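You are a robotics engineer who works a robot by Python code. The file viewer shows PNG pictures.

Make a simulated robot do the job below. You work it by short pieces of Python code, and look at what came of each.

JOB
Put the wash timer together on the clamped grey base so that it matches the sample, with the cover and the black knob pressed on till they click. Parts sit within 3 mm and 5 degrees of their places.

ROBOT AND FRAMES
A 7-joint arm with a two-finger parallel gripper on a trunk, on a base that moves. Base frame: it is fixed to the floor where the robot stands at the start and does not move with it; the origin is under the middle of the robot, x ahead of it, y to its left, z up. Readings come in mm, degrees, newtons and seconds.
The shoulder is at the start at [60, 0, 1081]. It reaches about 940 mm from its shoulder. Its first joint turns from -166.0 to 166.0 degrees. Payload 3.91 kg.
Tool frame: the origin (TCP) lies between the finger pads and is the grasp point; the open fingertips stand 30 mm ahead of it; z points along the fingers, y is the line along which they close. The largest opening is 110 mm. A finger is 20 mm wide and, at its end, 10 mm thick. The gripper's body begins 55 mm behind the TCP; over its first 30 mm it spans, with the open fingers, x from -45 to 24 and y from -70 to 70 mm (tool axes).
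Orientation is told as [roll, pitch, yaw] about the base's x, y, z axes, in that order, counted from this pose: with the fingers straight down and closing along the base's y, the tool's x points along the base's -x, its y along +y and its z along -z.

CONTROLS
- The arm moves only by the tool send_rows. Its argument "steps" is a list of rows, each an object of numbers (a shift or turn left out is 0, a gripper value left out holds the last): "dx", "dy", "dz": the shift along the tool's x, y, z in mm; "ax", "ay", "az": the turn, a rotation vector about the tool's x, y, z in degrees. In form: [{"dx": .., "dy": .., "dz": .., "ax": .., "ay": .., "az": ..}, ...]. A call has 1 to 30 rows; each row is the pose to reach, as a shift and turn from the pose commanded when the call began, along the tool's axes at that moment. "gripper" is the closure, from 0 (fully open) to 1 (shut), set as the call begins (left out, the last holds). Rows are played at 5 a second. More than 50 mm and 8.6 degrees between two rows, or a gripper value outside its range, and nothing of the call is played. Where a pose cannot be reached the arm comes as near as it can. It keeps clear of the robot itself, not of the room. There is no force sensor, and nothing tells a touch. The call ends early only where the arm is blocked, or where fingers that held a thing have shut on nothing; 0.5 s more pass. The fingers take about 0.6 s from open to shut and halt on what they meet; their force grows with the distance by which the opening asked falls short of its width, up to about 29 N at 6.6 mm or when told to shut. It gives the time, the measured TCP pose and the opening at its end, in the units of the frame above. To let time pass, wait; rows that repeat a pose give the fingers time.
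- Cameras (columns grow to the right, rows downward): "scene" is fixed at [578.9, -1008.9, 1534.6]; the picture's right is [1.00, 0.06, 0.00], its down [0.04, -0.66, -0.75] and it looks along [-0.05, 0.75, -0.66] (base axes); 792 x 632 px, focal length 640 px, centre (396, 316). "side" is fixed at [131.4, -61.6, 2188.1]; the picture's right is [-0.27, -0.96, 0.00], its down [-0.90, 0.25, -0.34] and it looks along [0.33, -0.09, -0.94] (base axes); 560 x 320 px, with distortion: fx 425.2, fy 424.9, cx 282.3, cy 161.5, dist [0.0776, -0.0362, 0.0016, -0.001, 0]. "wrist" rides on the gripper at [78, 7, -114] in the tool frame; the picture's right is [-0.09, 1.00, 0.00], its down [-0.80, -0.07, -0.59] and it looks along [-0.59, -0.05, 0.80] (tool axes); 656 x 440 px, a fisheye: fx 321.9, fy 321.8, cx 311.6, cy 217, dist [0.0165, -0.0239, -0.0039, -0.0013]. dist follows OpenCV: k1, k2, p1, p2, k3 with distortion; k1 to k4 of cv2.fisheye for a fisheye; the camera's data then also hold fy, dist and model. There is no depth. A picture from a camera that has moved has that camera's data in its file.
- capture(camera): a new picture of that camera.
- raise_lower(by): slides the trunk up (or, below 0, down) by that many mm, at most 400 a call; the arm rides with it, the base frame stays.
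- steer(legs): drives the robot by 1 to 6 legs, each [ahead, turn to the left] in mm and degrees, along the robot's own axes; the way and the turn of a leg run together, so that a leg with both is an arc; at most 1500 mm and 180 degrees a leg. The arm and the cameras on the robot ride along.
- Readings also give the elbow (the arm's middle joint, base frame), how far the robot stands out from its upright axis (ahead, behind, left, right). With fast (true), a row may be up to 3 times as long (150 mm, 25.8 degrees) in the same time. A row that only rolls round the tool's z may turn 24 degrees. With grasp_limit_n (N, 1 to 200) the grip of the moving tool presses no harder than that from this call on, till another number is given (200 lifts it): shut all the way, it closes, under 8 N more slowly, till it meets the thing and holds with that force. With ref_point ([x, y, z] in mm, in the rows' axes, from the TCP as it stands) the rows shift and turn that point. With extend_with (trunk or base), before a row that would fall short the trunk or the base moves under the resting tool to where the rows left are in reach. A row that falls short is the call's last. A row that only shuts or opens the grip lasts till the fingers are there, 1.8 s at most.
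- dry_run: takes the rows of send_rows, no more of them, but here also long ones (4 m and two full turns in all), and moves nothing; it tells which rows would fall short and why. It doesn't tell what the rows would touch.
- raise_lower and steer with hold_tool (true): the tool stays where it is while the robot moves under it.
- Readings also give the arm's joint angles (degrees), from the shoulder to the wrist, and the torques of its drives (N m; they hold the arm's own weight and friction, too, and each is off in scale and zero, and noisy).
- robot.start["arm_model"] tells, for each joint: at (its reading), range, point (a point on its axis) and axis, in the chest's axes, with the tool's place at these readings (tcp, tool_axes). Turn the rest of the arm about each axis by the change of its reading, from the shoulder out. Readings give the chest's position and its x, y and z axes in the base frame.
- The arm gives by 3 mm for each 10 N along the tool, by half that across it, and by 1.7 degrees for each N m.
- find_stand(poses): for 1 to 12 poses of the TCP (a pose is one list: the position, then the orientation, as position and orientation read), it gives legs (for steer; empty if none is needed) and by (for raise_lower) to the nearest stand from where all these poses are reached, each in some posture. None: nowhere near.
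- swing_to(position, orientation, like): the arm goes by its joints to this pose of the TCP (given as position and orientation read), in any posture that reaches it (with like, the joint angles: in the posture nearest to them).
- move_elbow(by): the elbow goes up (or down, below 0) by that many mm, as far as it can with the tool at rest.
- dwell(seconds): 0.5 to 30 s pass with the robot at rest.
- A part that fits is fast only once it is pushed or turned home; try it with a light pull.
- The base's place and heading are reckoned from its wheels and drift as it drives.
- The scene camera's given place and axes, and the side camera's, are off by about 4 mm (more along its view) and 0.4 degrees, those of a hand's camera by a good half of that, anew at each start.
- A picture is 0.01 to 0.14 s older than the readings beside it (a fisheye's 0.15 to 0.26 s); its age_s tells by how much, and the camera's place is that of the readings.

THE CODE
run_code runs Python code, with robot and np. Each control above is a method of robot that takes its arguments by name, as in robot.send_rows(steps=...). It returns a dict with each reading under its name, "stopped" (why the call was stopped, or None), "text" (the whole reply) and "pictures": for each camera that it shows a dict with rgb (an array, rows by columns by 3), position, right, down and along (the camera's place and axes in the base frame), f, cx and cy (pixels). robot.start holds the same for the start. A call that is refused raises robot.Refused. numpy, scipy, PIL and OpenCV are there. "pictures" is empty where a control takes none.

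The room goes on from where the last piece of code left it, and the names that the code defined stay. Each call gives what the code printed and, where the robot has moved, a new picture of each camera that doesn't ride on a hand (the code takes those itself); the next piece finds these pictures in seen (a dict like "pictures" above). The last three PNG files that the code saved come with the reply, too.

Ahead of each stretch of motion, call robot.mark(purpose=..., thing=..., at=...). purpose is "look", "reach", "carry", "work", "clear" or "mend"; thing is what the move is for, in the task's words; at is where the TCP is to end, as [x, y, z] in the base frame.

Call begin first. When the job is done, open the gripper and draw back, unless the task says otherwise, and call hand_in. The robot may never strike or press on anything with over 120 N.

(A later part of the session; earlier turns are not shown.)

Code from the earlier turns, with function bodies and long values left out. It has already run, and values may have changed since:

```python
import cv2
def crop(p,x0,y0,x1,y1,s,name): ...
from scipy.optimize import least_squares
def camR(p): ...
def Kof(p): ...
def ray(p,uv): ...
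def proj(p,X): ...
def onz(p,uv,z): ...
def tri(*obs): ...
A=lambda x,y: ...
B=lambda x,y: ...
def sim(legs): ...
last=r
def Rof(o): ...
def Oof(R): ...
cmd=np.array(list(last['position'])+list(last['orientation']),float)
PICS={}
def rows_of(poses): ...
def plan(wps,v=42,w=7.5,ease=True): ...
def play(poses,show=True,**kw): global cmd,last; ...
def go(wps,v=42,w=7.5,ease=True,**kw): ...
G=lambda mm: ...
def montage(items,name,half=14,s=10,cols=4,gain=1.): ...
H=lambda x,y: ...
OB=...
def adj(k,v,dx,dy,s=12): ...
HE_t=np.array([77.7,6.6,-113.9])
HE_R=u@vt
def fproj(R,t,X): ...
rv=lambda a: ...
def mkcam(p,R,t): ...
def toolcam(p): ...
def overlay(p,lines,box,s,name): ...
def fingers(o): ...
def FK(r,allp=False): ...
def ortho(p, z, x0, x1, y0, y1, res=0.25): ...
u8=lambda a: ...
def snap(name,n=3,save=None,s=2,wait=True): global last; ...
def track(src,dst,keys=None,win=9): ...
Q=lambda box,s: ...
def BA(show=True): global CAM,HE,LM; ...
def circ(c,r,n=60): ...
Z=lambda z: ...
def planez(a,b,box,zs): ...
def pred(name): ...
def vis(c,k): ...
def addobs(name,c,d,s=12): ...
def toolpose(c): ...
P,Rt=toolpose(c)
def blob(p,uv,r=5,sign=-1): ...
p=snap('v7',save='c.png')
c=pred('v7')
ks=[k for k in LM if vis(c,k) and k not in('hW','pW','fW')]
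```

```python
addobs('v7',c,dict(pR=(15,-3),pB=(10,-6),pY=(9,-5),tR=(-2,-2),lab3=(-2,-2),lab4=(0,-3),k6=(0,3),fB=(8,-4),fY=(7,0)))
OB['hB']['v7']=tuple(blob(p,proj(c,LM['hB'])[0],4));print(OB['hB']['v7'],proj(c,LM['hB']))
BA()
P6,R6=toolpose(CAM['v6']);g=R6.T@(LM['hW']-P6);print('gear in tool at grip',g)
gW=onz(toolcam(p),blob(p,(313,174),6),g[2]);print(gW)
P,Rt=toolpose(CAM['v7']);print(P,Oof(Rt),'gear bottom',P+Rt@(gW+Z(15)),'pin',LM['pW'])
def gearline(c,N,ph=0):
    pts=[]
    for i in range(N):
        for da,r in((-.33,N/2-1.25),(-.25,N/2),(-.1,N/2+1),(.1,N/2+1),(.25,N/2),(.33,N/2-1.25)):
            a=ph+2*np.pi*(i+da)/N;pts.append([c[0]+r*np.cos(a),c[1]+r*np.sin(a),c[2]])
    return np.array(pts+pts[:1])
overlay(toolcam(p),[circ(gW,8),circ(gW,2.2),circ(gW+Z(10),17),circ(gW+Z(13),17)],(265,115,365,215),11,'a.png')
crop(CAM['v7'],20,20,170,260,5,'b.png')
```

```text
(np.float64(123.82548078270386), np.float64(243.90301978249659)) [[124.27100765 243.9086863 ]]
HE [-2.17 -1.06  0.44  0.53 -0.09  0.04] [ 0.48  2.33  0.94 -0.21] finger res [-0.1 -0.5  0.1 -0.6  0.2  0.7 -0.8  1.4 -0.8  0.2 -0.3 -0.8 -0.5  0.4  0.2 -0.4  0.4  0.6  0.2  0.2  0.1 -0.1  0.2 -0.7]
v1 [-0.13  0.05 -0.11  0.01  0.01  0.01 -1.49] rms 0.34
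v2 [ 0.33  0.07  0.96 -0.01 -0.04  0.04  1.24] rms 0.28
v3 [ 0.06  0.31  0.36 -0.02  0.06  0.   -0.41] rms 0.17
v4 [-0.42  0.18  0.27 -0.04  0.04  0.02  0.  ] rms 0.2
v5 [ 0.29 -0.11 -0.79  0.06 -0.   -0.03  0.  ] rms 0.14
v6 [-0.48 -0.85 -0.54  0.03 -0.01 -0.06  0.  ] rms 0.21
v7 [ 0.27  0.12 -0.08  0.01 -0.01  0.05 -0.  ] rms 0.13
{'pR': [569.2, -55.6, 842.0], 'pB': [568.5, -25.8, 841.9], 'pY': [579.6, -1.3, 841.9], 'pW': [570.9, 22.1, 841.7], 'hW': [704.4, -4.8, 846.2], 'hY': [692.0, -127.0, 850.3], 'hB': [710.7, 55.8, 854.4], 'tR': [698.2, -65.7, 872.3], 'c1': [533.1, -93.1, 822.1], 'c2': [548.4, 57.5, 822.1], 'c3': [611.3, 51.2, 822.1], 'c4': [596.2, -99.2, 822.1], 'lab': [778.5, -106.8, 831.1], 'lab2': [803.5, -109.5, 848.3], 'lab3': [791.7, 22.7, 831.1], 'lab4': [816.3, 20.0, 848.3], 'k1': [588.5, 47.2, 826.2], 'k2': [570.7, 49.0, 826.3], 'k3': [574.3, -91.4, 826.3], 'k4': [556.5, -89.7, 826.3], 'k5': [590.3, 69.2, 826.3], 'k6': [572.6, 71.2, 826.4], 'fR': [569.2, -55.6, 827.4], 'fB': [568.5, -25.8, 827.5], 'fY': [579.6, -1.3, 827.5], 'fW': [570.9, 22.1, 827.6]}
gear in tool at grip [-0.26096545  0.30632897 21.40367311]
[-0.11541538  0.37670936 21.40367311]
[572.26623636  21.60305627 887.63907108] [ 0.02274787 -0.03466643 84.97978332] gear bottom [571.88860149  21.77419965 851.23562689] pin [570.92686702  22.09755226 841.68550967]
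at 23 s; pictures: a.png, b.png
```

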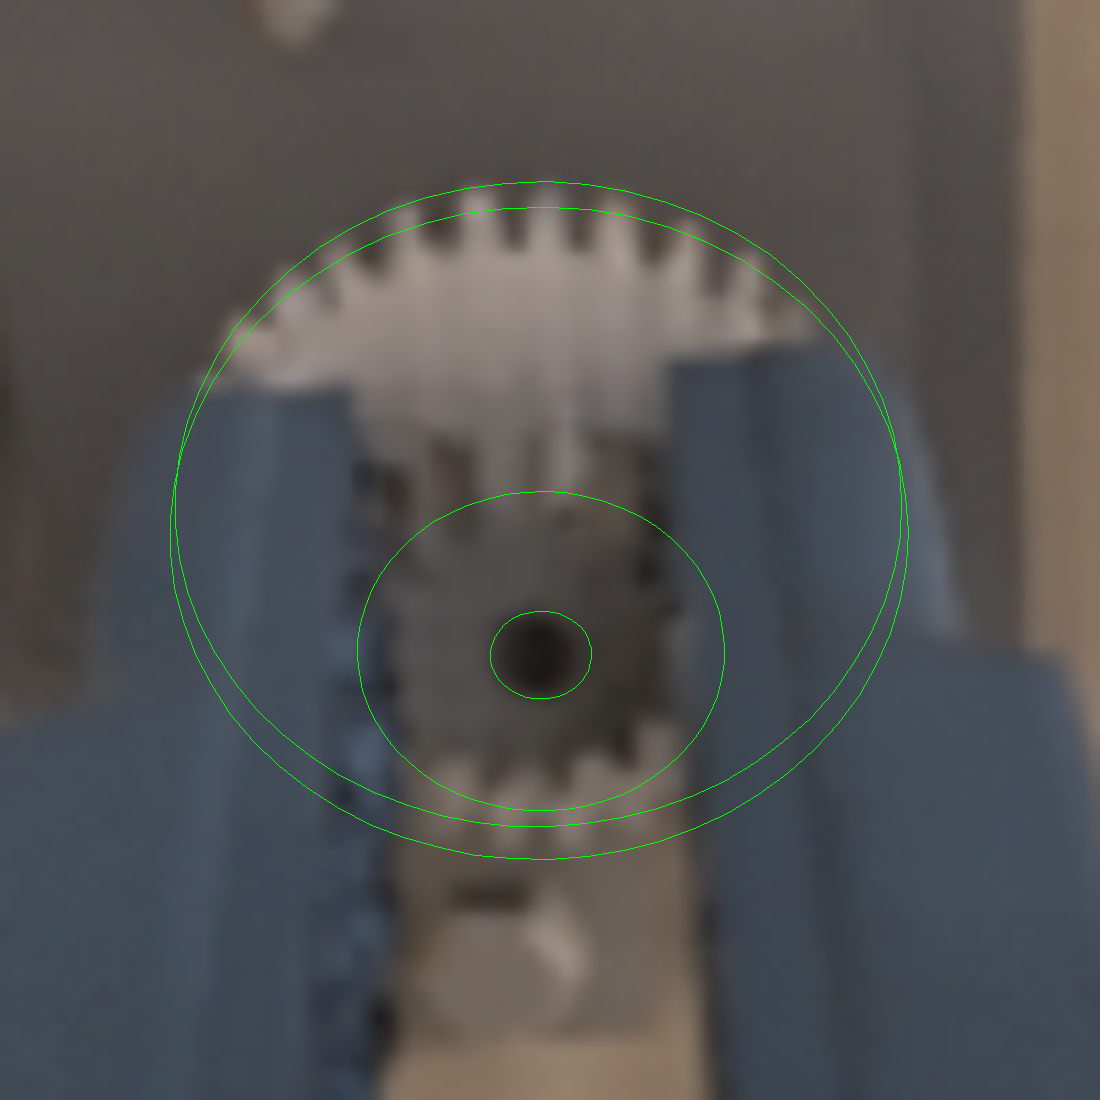

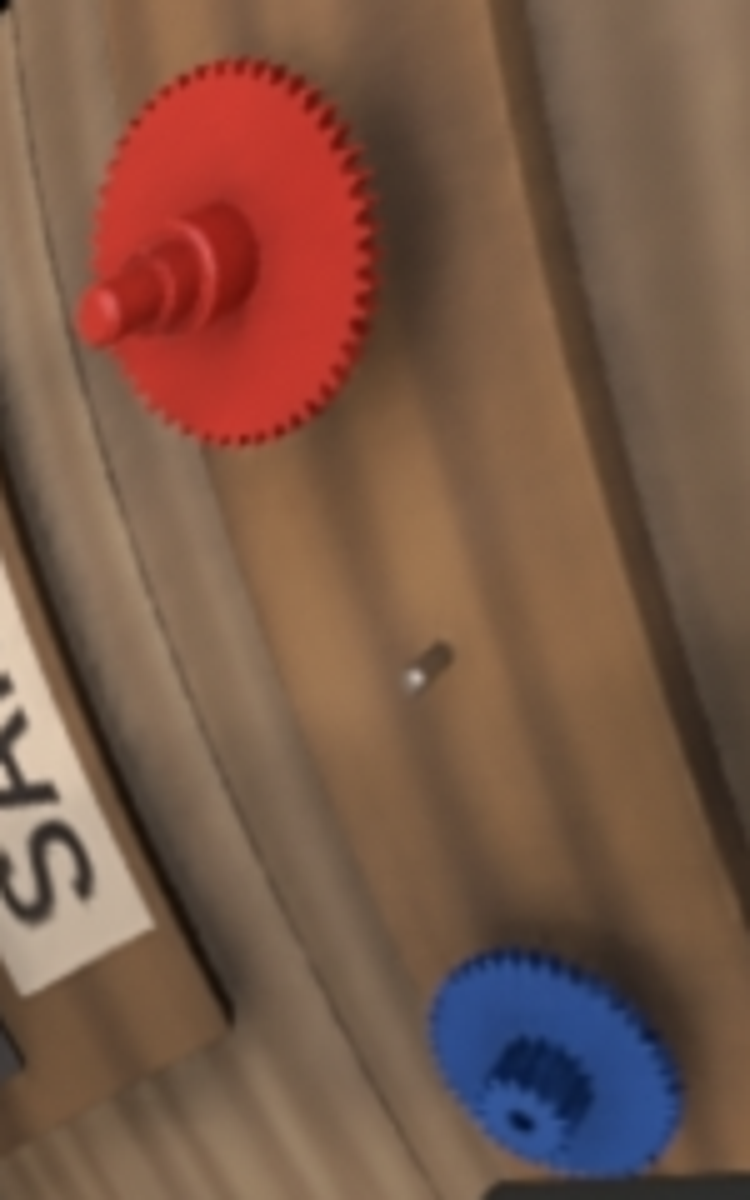

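```python
def zat(c,uv,xy):
    o,d=ray(c,uv);t=((np.array(xy[:2])-o[:2])@d[:2])/(d[:2]@d[:2]);return (o+t*d).round(1)
q=Q((20,20),5);print('peg foot',zat(CAM['v7'],q(443,655),LM['hW']),'tip',zat(CAM['v7'],q(413,681),LM['hW']))
def loc(name,src,keys=None,store=True):
    p=PICS[name];c=pred(name)
    ks=[k for k in LM if src in OB[k] and (keys is None or k in keys) and vis(c,k)]
    a=cv2.cvtColor(PICS[src]['rgb'],cv2.COLOR_RGB2GRAY);b=cv2.cvtColor(p['rgb'],cv2.COLOR_RGB2GRAY)
    X=np.array([LM[k] for k in ks]);p0=np.array([OB[k][src] for k in ks],np.float32).reshape(-1,1,2)
    p1,st,e=cv2.calcOpticalFlowPyrLK(a,b,p0,proj(c,X).astype(np.float32).reshape(-1,1,2),winSize=(11,11),maxLevel=0,flags=cv2.OPTFLOW_USE_INITIAL_FLOW)
    return pnp(name,dict(zip(ks,p1[:,0].astype(float))),store)
def pnp(name,obs,store=True):
    c=pred(name);ks=list(obs);X=np.array([LM[k] for k in ks]);U=np.array([obs[k] for k in ks]);R=camR(c)
    f=lambda x:np.r_[((fproj(R@rv(x[3:]).T,c['position']+x[:3],X)-U)/.3).ravel(),x[:3]/.7,x[3:]/.08]
    s=least_squares(f,np.zeros(6),loss='soft_l1',f_scale=1.5);x=s.x
    err=np.linalg.norm(s.fun[:-6].reshape(-1,2),axis=1)*.3
    CAM[name]=mkcam(PICS[name],R@rv(x[3:]).T,c['position']+x[:3])
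    if store:
        for k,u,e in zip(ks,U,err):
            if e<.8: OB[k][name]=tuple(u)
    P,Rt=toolpose(CAM[name]);print(name,'tool',P.round(2),Oof(Rt).round(2),'corr',x.round(2),dict(zip(ks,err.round(1).tolist())))
    return P,Rt
r=go([cmd+[-1,.3,-5,0,0,0]],v=5)
p=snap('v8');P,Rt=loc('v8','v7');print(blob(p,(313,174),6),'bottom-pin',P+Rt@(gW+Z(16.7))-LM['pW'])
```

```text
peg foot [704.1  -3.9 830.4] tip [704.2  -4.1 838.2]
cmd [569.5  22.8 883.    0.    0.   85. ] rows 3 stopped None
   {'t': 24.2, 'position': [571.6, 22.3, 882.2], 'orientation': [0.0, 0.0, 84.9], 'opening': 12.3, 'joint angles': [-41.6, 45.1, 16.9, 112.9, -27.7, 26.1, -12.2], 'joint torques': [-0.94, -14.23, 2.61, -4.13, -0.11, 0.04, 0.08], 'elbow': [501.0, -149.2, 1390.4], 'chest position': [206.6, -320.5, 1145.3]}
   settled [571.8, 22.3, 882.2] [0.0, 0.0, 84.8] 12.3 [-0.32, -14.54, 3.25, -4.04, -0.1, 0.1, 0.04]
v8 tool [572.17  22.67 882.71] [ 0.01 -0.02 84.98] corr [-0.01 -0.05  0.   -0.01 -0.01  0.01] {'pR': 0.2, 'pB': 0.1, 'pY': 0.4, 'tR': 0.2, 'lab3': 0.0, 'lab4': 0.1, 'k6': 0.3, 'fB': 0.2, 'fY': 0.2}
[313.67393261 174.1229664 ] bottom-pin [0.87175911 0.7344072  2.92198684]
at 25 s; pictures: scene, side
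```

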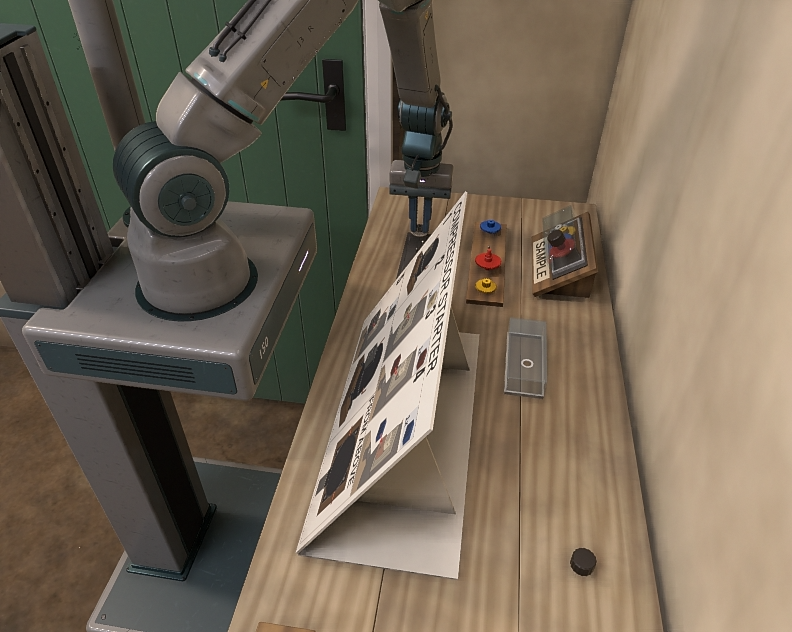

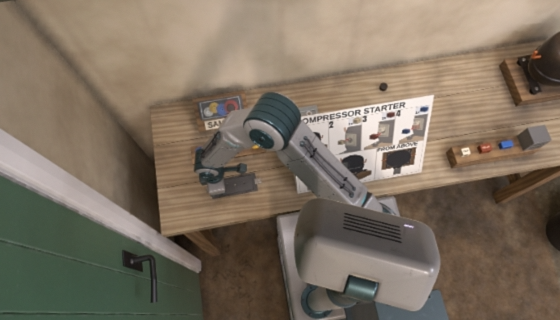

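```python
def now(ref):
    # tool pose in the landmark frame from the latest readings, anchored at picture ref
    q=robot.capture(camera='wrist')['pictures']['wrist']; q=dict(q); q['meas']=np.array(list(last['position'])+list(last['orientation'])); PICS['_']=q
    P1,R1=toolpose(pred('_'));P0,R0_=toolpose(pred(ref));Pr,Rr=toolpose(CAM[ref]); del PICS['_']
    return Pr+P1-P0,R1@R0_.T@Rr
r=go([cmd+[-.9,-.7,-1.5,0,0,0]],v=5,ease=False)
P,Rt=now('v8');e=P+Rt@(gW+Z(16))-LM['pW'];print(e)
if np.hypot(*e[:2])<.55:
    r=go([cmd+[-e[0]*.7,-e[1]*.7,-8,0,0,0]],v=2.5)
    p=snap('v9');P,Rt=loc('v9','v8');print(blob(p,(313,174),6),'bottom-pin',P+Rt@(gW+Z(16))-LM['pW'])
    overlay(toolcam(p),[circ(gW,2.2),circ(gW+Z(10),17)],(255,95,375,215),8,'a.png')
```

```text
cmd [568.6  22.1 881.5   0.    0.   85. ] rows 1 stopped None
   {'t': 25.3, 'position': [571.0, 22.4, 881.5], 'orientation': [0.0, 0.0, 84.9], 'opening': 12.3, 'joint angles': [-41.8, 45.2, 16.7, 113.1, -27.8, 25.7, -12.0], 'joint torques': [-0.84, -14.3, 2.85, -4.35, -0.12, 0.06, 0.1], 'elbow': [500.1, -147.4, 1389.2], 'chest position': [206.7, -320.5, 1145.3]}
[-0.48493482  0.90602619  2.47593652]
at 25 s; pictures: scene, side
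```

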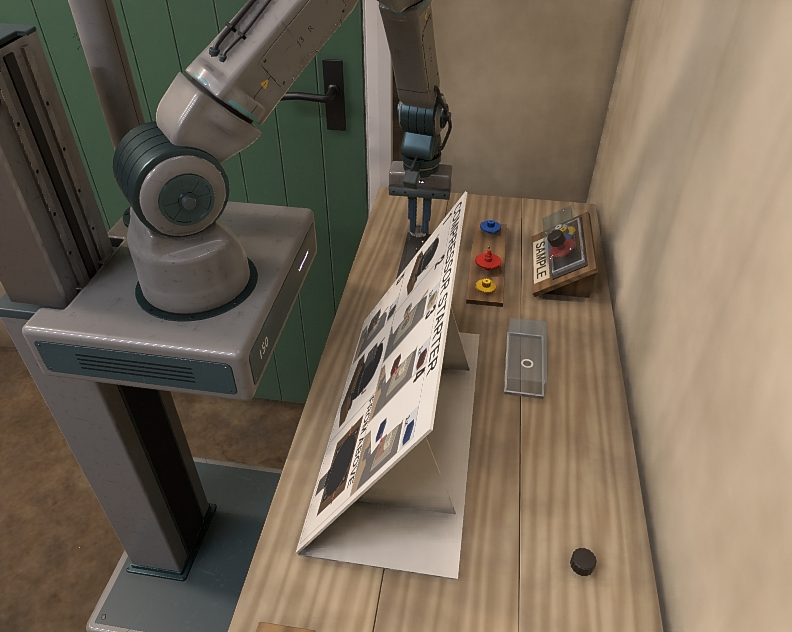

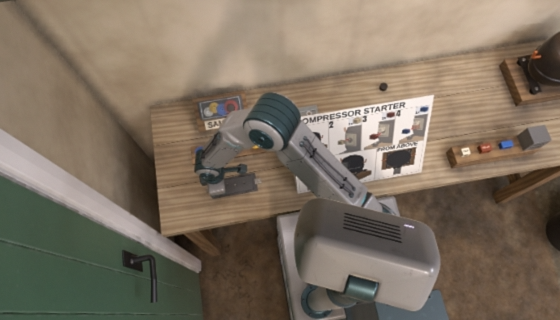

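```python
p=snap('v9',wait=False);P,Rt=loc('v9','v8');print(blob(p,(313,174),6),'bottom-pin',P+Rt@(gW+Z(16))-LM['pW'])
```

```text
v9 tool [571.44  21.95 880.97] [-0.12  0.11 85.  ] corr [ 0.54 -0.89 -0.54 -0.05 -0.03 -0.06] {'pR': 0.3, 'pB': 0.6, 'pY': 0.8, 'tR': 0.4, 'lab3': 0.2, 'lab4': 0.1, 'k6': 1.4, 'fB': 0.3, 'fY': 0.9}
[313.67528195 174.09711415] bottom-pin [ 0.2146694  -0.07574612  1.87755725]
at 25 s; pictures: none, as the robot has not moved
```

```python
r=go([cmd+[0,-.1,-9,0,0,0]],v=3)
p=snap('v10');P,Rt=loc('v10','v8');print(blob(p,(313,174),6),'bottom-pin',P+Rt@(gW+Z(16))-LM['pW'])
overlay(toolcam(p),[circ(gW,2.2),circ(gW+Z(10),17)],(255,95,375,215),8,'a.png')
```

```text
cmd [568.6  22.  872.5   0.    0.   85. ] rows 5 stopped None
   {'t': 26.6, 'position': [570.4, 21.4, 872.3], 'orientation': [0.0, -0.1, 84.9], 'opening': 12.3, 'joint angles': [-42.1, 46.2, 16.0, 113.1, -28.3, 24.5, -11.7], 'joint torques': [-0.02, -14.04, 1.47, -3.16, -0.22, 0.5, 0.12], 'elbow': [503.9, -142.2, 1382.7], 'chest position': [206.6, -320.3, 1145.3]}
   settled [570.3, 21.3, 872.2] [0.0, -0.1, 84.9] 12.3 [1.13, -14.14, 1.51, -2.84, -0.18, 0.65, 0.04]
v10 tool [570.72  21.28 871.93] [ 0.05 -0.14 85.01] corr [-0.03 -0.26 -0.45 -0.01  0.01 -0.05] {'pR': 0.2, 'pB': 0.6, 'pY': 0.4, 'tR': 0.4, 'lab3': 0.0, 'lab4': 0.2, 'k6': 2.3, 'fB': 0.3, 'fY': 1.3}
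[313.60459956 174.16761805] bottom-pin [-0.59174838 -0.57411246 -7.15812945]
at 27 s; pictures: scene, side, a.png
```

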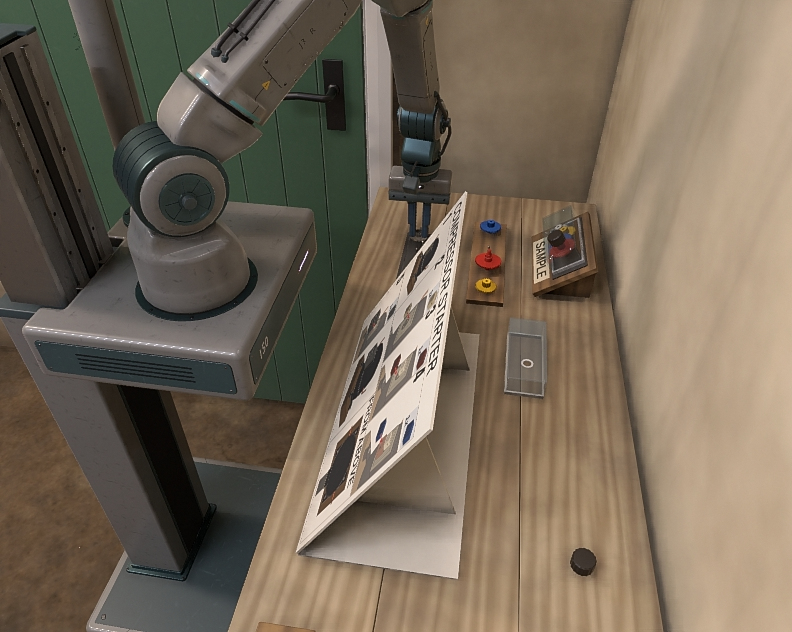

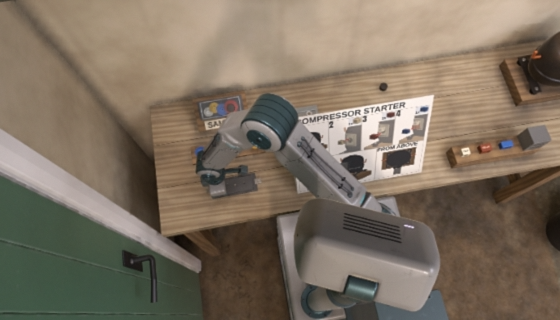

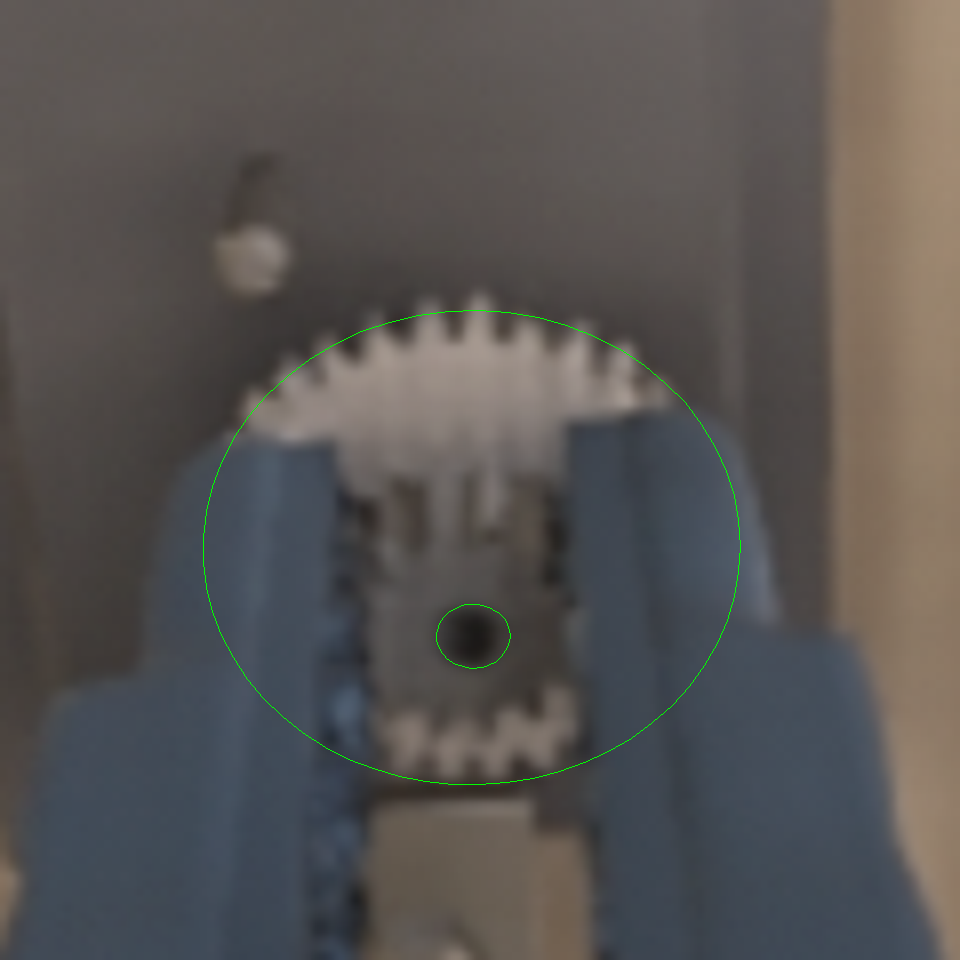

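```python
r=go([cmd+[.5,.5,-8.2,0,0,0]],v=4)
p=snap('v11');P,Rt=loc('v11','v10');print(blob(p,(313,174),6),'bottom-foot',P+Rt@(gW+Z(16))-LM['fW'])
robot.mark(purpose='clear',thing='white gear',at=[571,22,900])
r=play([cmd],gripper=G(30))
p=snap('v12',wait=False)
overlay(toolcam(p),[circ(gW,2.2),circ(gW+Z(10),17)],(255,95,375,215),8,'a.png')
```

```text
cmd [569.1  22.5 864.3   0.    0.   85. ] rows 4 stopped None
   {'t': 28.2, 'position': [571.0, 22.1, 865.7], 'orientation': [0.2, -0.1, 85.0], 'opening': 12.3, 'joint angles': [-42.6, 47.1, 15.4, 112.8, -28.6, 23.6, -11.4], 'joint torques': [1.07, -13.85, 1.3, -2.81, -0.22, 0.54, 0.05], 'elbow': [506.0, -138.0, 1376.7], 'chest position': [206.3, -320.5, 1145.4]}
   settled [571.0, 22.1, 865.7] [0.2, 0.0, 85.0] 12.3 [0.91, -13.59, 1.34, -3.0, -0.2, 0.45, 0.06]
v11 tool [570.97  21.45 864.55] [-0.08 -0.11 85.06] corr [-0.16 -0.38 -0.97 -0.    0.08  0.02] {'pR': 0.3, 'pB': 0.6, 'pY': 1.1, 'tR': 0.3, 'lab3': 0.2, 'lab4': 0.1, 'fB': 1.1}
[312.69082134 174.47955253] bottom-foot [-0.28635128 -0.45514899 -0.47466509]
cmd [569.1  22.5 864.3   0.    0.   85. ] rows 1 stopped None
   {'t': 29.3, 'position': [569.9, 20.6, 863.3], 'orientation': [0.2, 0.0, 85.0], 'opening': 29.9, 'joint angles': [-42.6, 47.2, 15.3, 112.9, -28.7, 23.5, -11.4], 'joint torques': [-1.02, -14.63, 2.9, -3.96, -0.09, 0.18, 0.11], 'elbow': [507.6, -142.4, 1375.8], 'chest position': [206.6, -320.5, 1145.3]}
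at 29 s; pictures: scene, side, a.png
```

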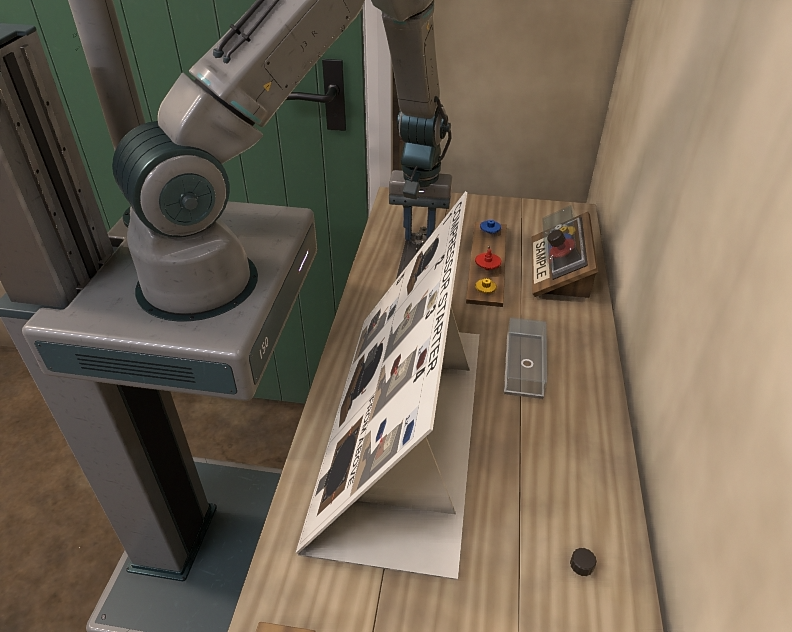

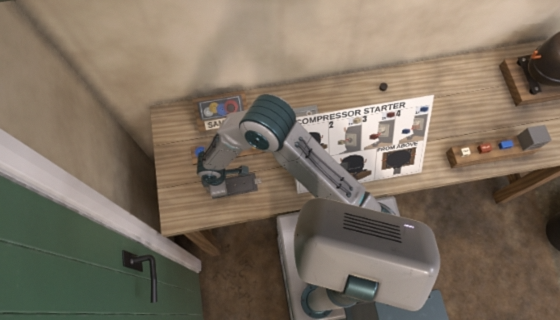

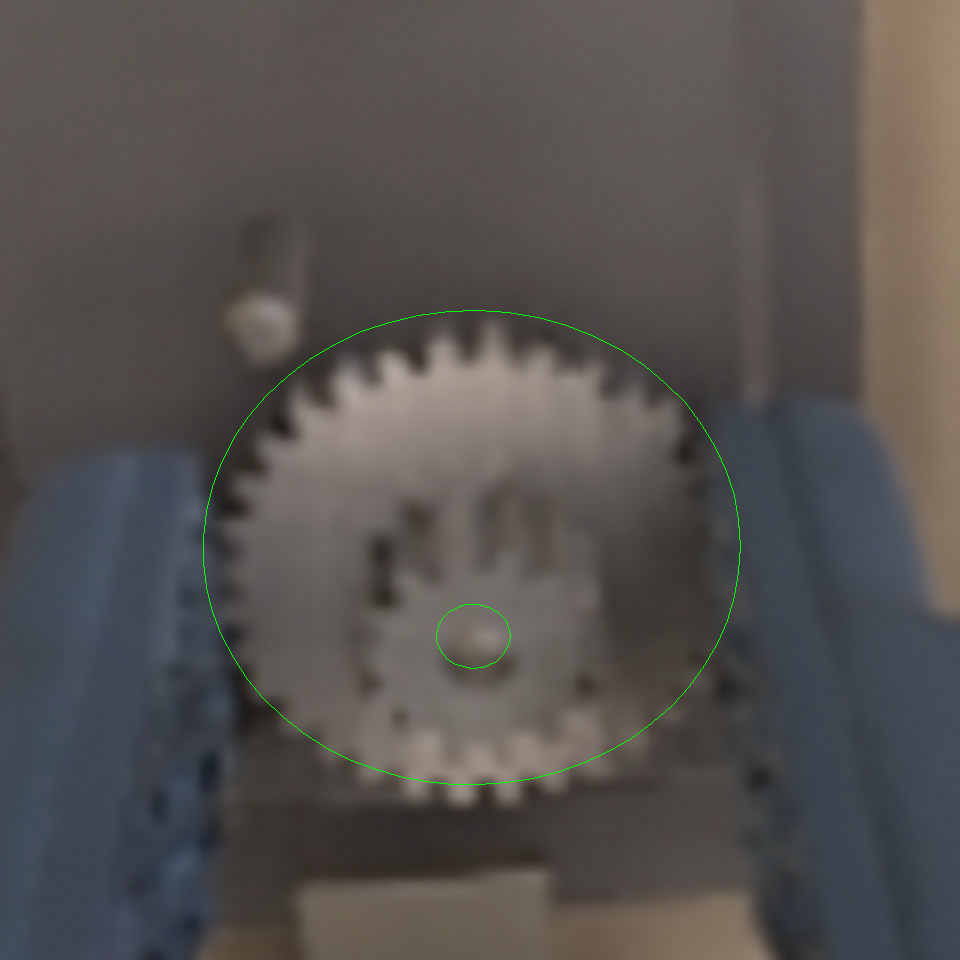

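```python
BT=np.array([[640,-232,1087],[598,-652,1087]])
def clearance(r):
    P,Rt,pts,axs=FK(r,True)
    b=np.linspace(*BT,100);d=lambda a,c:np.linalg.norm(np.linspace(a,c,60)[:,None]-b[None],axis=2).min().round()
    return dict(forearm=d(pts[5],pts[5]-axs[4]*350),upper=d(pts[1],pts[3]),hand=d(pts[5],P))
robot.mark(purpose='reach',thing='yellow gear',at=[692,-127,871.5])
r=go([[569.5,22,890,0,0,85],[600,-15,925,0,0,85],[675,-110,925,0,0,85],[690.5,-126,897,0,0,85]],v=30)
print(clearance(r))
p=snap('y1',save='c.png')
c=pred('y1');ks=[k for k in LM if vis(c,k) and k not in('hW','pW','fW')]
montage([(p,proj(c,LM[k])[0],k) for k in ks],'a.png',half=10,s=12,cols=5)
```

```text
cmd [ 690.5 -126.   897.     0.     0.    85. ] rows 10 stopped None
   {'t': 31.7, 'position': [693.0, -128.1, 897.1], 'orientation': [0.2, 0.0, 85.0], 'opening': 29.9, 'joint angles': [-15.6, 44.1, 19.5, 112.1, -28.7, 28.5, -35.7], 'joint torques': [-1.0, -14.32, 2.99, -4.12, -0.17, -0.05, 0.12], 'elbow': [551.6, -269.5, 1397.0], 'chest position': [206.7, -320.5, 1145.3]}
{'forearm': np.float64(109.0), 'upper': np.float64(285.0), 'hand': np.float64(115.0)}
   settled [692.7, -128.2, 897.1] [0.2, 0.0, 85.0] 29.9 [-0.47, -14.48, 3.41, -4.14, -0.12, 0.09, 0.07]
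at 32 s; pictures: scene, side, c.png, a.png
```

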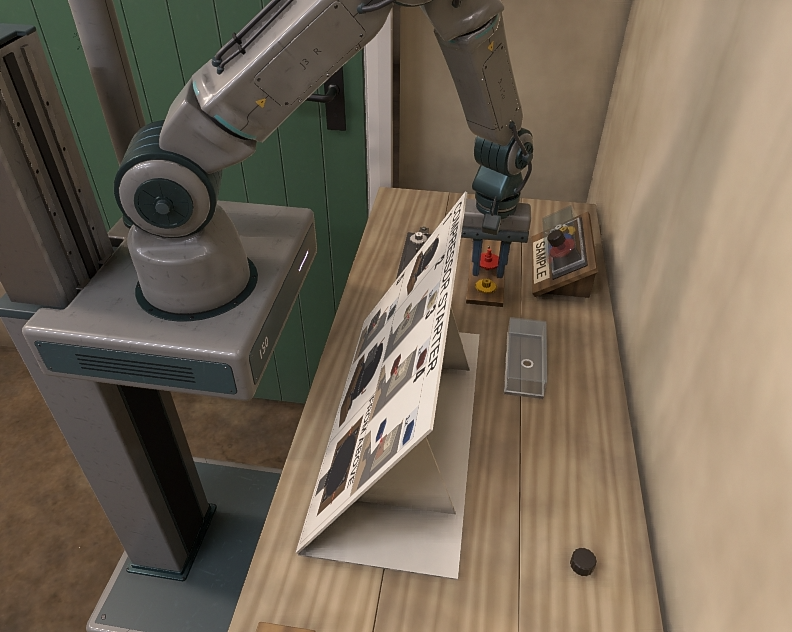

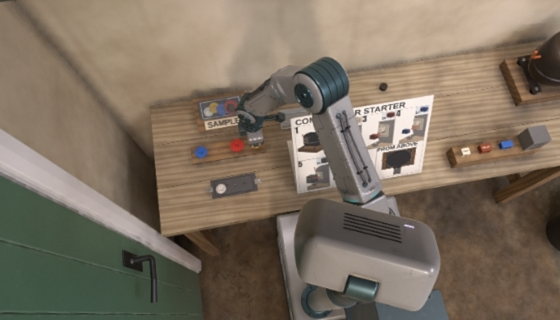

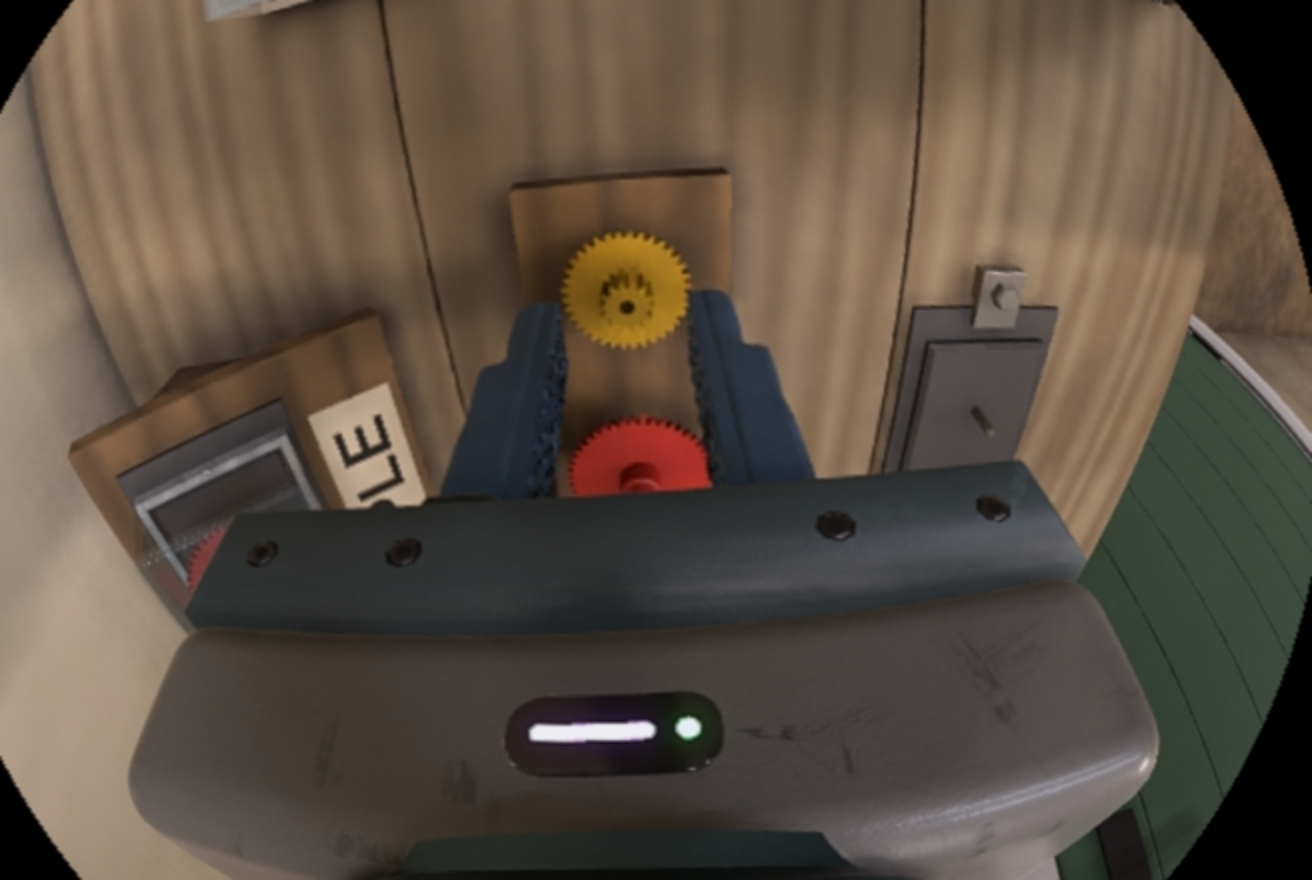

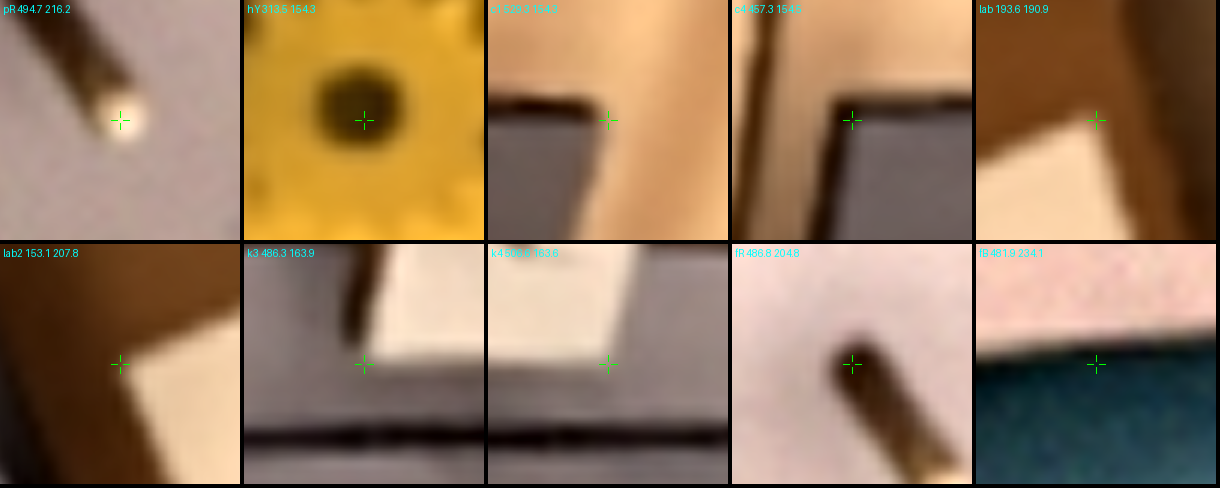

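```python
addobs('y1',c,dict(pR=(-1,-5),hY=(-4,-13),c1=(-2,-3),c4=(-3,-4),lab=(1,-8),lab2=(1,-2),k3=(1,-4),k4=(-2,0),fR=(5,0)))
for k in OB:
    for v in('v9','v10','v11'): OB[k].pop(v,None)
BA()
P,Rt=toolpose(CAM['y1']);e=LM['hY']-(P+Rt@[0,.35,21]);print(P,e)
r=go([[cmd[0]+e[0],cmd[1]+e[1],871,0,0,85]],v=14)
r=play([cmd],gripper=1)
p=snap('y2',wait=False)
c=pred('y2');ks=['pR','hY','c1','c4','lab','lab2','k3','k4','fR']
montage([(p,proj(c,LM[k])[0],k) for k in ks],'a.png',half=10,s=12,cols=5)
overlay(c,[],(255,95,375,215),8,'b.png')
```

```text
HE [-2.22 -1.07  0.41  0.51 -0.1   0.02] [ 0.48  2.29  0.91 -0.22] finger res [-0.1 -0.4  0.  -0.6  0.2  0.7 -0.8  1.4 -0.8  0.2 -0.3 -0.8 -0.5  0.4  0.1 -0.4  0.4  0.7  0.2  0.3  0.2 -0.2  0.2 -0.8]
v1 [-0.13  0.05 -0.12  0.02  0.01  0.01 -1.45] rms 0.34
v2 [ 0.31  0.08  0.91 -0.   -0.05  0.04  1.26] rms 0.29
v3 [ 0.06  0.28  0.33 -0.02  0.07 -0.   -0.44] rms 0.18
v4 [-0.39  0.16  0.23 -0.04  0.05  0.01 -0.  ] rms 0.2
v5 [ 0.31 -0.15 -0.84  0.06  0.   -0.04 -0.  ] rms 0.14
v6 [-0.46 -0.89 -0.6   0.03 -0.   -0.07 -0.  ] rms 0.2
v7 [ 0.24  0.14 -0.08  0.01 -0.    0.04  0.  ] rms 0.12
v8 [-0.04 -0.04 -0.01 -0.   -0.    0.01  0.  ] rms 0.12
y1 [ 0.06  0.09  0.14 -0.01 -0.    0.02  0.  ] rms 0.13
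{'pR': [569.1, -55.6, 841.9], 'pB': [568.5, -25.8, 841.9], 'pY': [579.5, -1.3, 841.8], 'pW': [570.9, 22.1, 841.6], 'hW': [704.4, -4.8, 846.0], 'hY': [692.2, -127.2, 849.6], 'hB': [710.7, 55.8, 854.3], 'tR': [698.2, -65.7, 872.2], 'c1': [533.0, -93.1, 821.9], 'c2': [548.3, 57.6, 821.9], 'c3': [611.3, 51.3, 821.9], 'c4': [596.2, -99.2, 821.9], 'lab': [778.6, -106.9, 830.8], 'lab2': [803.4, -109.5, 848.3], 'lab3': [791.8, 22.7, 830.9], 'lab4': [816.2, 19.9, 848.3], 'k1': [588.5, 47.2, 826.1], 'k2': [570.7, 49.0, 826.3], 'k3': [574.1, -91.4, 826.3], 'k4': [556.5, -89.7, 826.2], 'k5': [590.3, 69.3, 826.3], 'k6': [572.6, 71.3, 826.3], 'fR': [569.1, -55.6, 827.4], 'fB': [568.5, -25.8, 827.5], 'fY': [579.6, -1.3, 827.5], 'fW': [570.9, 22.2, 827.6]}
[ 692.24788049 -128.70455422  896.78656043] [  0.29796936   1.45613584 -26.17141896]
cmd [ 690.8  -124.54  871.      0.      0.     85.  ] rows 4 stopped None
   {'t': 33.5, 'position': [693.7, -125.1, 872.4], 'orientation': [0.2, 0.0, 85.0], 'opening': 29.9, 'joint angles': [-17.5, 47.3, 17.5, 111.1, -29.9, 26.0, -34.2], 'joint torques': [-1.08, -14.72, 2.86, -3.84, -0.17, -0.05, 0.1], 'elbow': [561.7, -254.1, 1376.3], 'chest position': [206.6, -320.6, 1145.3]}
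cmd [ 690.8  -124.54  871.      0.      0.     85.  ] rows 1 stopped None
   {'t': 34.6, 'position': [693.6, -125.6, 872.1], 'orientation': [0.1, 0.0, 85.1], 'opening': 12.0, 'joint angles': [-17.5, 47.4, 17.5, 111.1, -29.9, 26.1, -34.3], 'joint torques': [0.12, -14.8, 3.39, -4.04, -0.12, -0.11, 0.02], 'elbow': [561.7, -254.1, 1376.3], 'chest position': [206.6, -320.6, 1145.3]}
at 35 s; pictures: scene, side, a.png, b.png
```

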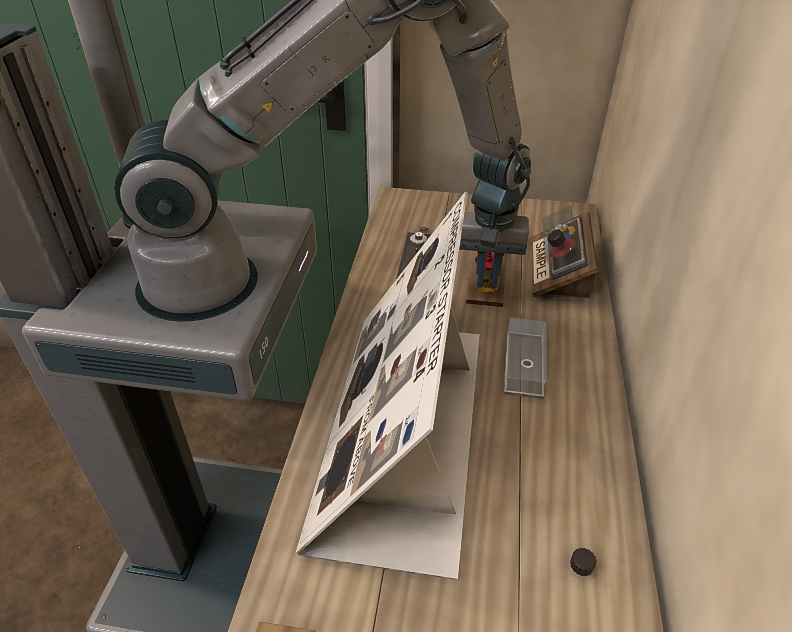

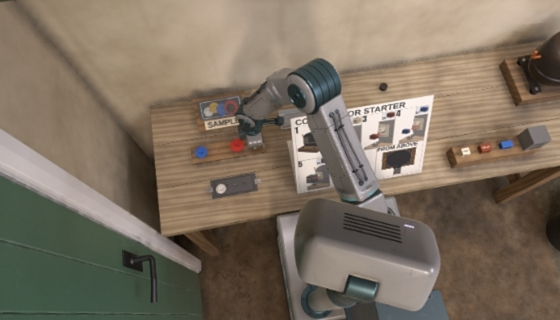

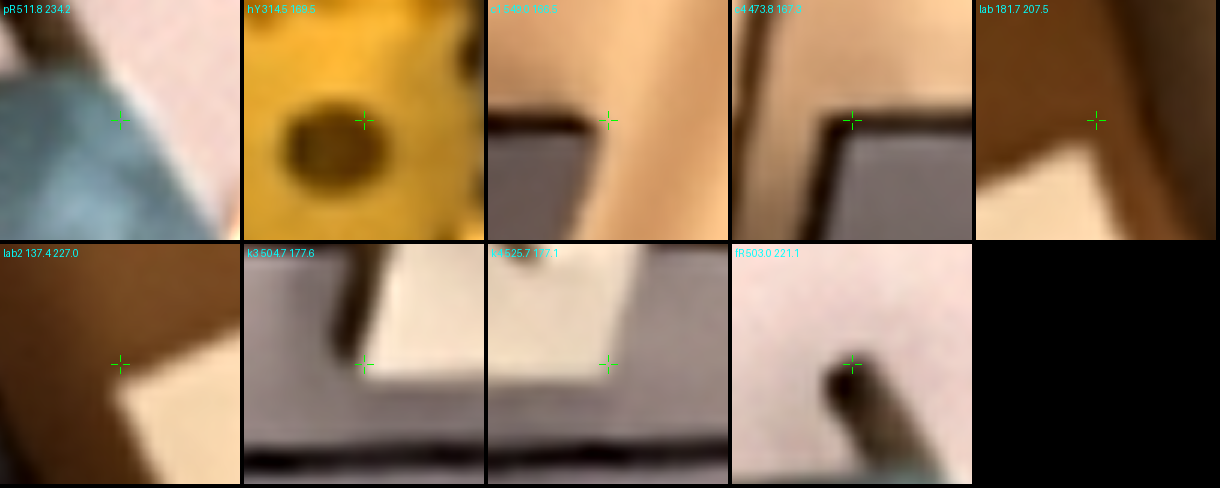

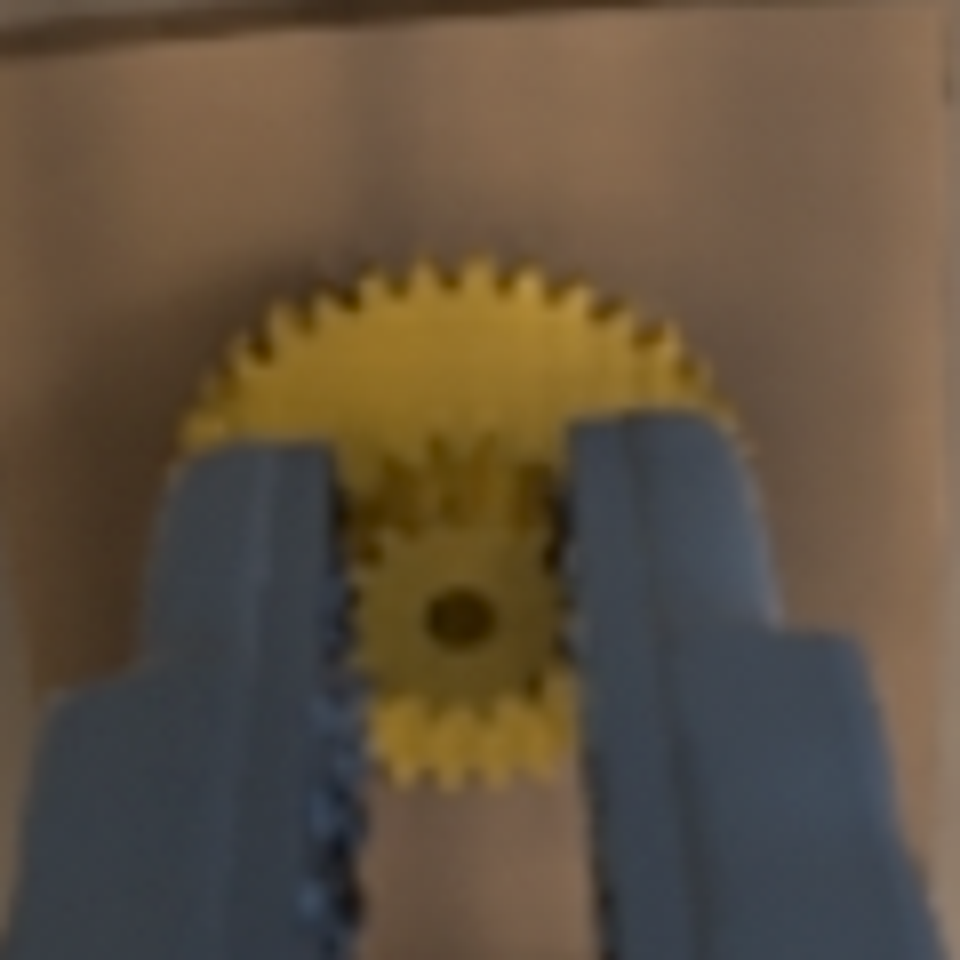

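```python
def man(name,c,d,s=12): return pnp(name,{k:proj(c,LM[k])[0]+np.array(o)/s for k,o in d.items()})
P,Rt=man('y2',c,dict(c1=(-5,14),c4=(-9,15),lab=(-5,21),lab2=(-10,28),k3=(-4,15),k4=(-1,18),fR=(-2,21)))
g=Rt.T@(LM['hY']+Z(.3)-P);print('in tool',g,blob(p,(312,172),6))
robot.mark(purpose='carry',thing='yellow gear',at=[579.5,-1,869])
x,y=cmd[:2]
r=go([[x,y,884,0,0,85],[x,y,897,0,0,85],[660,-105,920,0,0,85],[595,-20,917,0,0,85],[577.6,.3,902,0,0,85],[577.6,.3,889,0,0,85]],v=24)
p=snap('y3',save='c.png');print(blob(p,(312,172),6))
gY=onz(toolcam(p),blob(p,(312,172),6),g[2]);print(gY)
c=pred('y3');ks=[k for k in LM if vis(c,k) and k not in('hW','pW','fW','hY')]
montage([(p,proj(c,LM[k])[0],k) for k in ks],'a.png',half=10,s=12,cols=5)
overlay(toolcam(p),[circ(gY,8),circ(gY,2.2),circ(gY+Z(10),19),circ(gY+Z(13),19)],(255,105,375,225),9,'b.png')
```

```text
y2 tool [ 692.78 -125.89  870.89] [ 0.07 -0.01 84.97] corr [-0.47 -0.57 -0.68 -0.04  0.05 -0.04] {'c1': 0.2, 'c4': 0.4, 'lab': 0.3, 'lab2': 0.4, 'k3': 0.2, 'k4': 0.3, 'fR': 0.4}
in tool [ 1.32554806  0.44603912 20.97094443] [312.15149264 172.02165466]
cmd [577.6   0.3 889.    0.    0.   85. ] rows 11 stopped None
   {'t': 37.3, 'position': [578.3, -0.1, 888.3], 'orientation': [0.1, -0.1, 85.0], 'opening': 12.0, 'joint angles': [-38.8, 43.3, 16.7, 115.6, -27.7, 24.8, -14.5], 'joint torques': [-0.82, -13.77, 2.61, -3.87, -0.18, -0.04, 0.09], 'elbow': [502.9, -162.1, 1400.3], 'chest position': [206.5, -320.5, 1145.3]}
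   settled [578.3, -0.2, 888.3] [0.1, 0.0, 85.1] 12.0 [-0.22, -14.26, 2.95, -4.02, -0.09, 0.11, 0.04]
[312.67045759 172.16019848]
[ 1.24050261 -0.01447413 20.97094443]
at 38 s; pictures: scene, side, c.png, a.png, b.png
```

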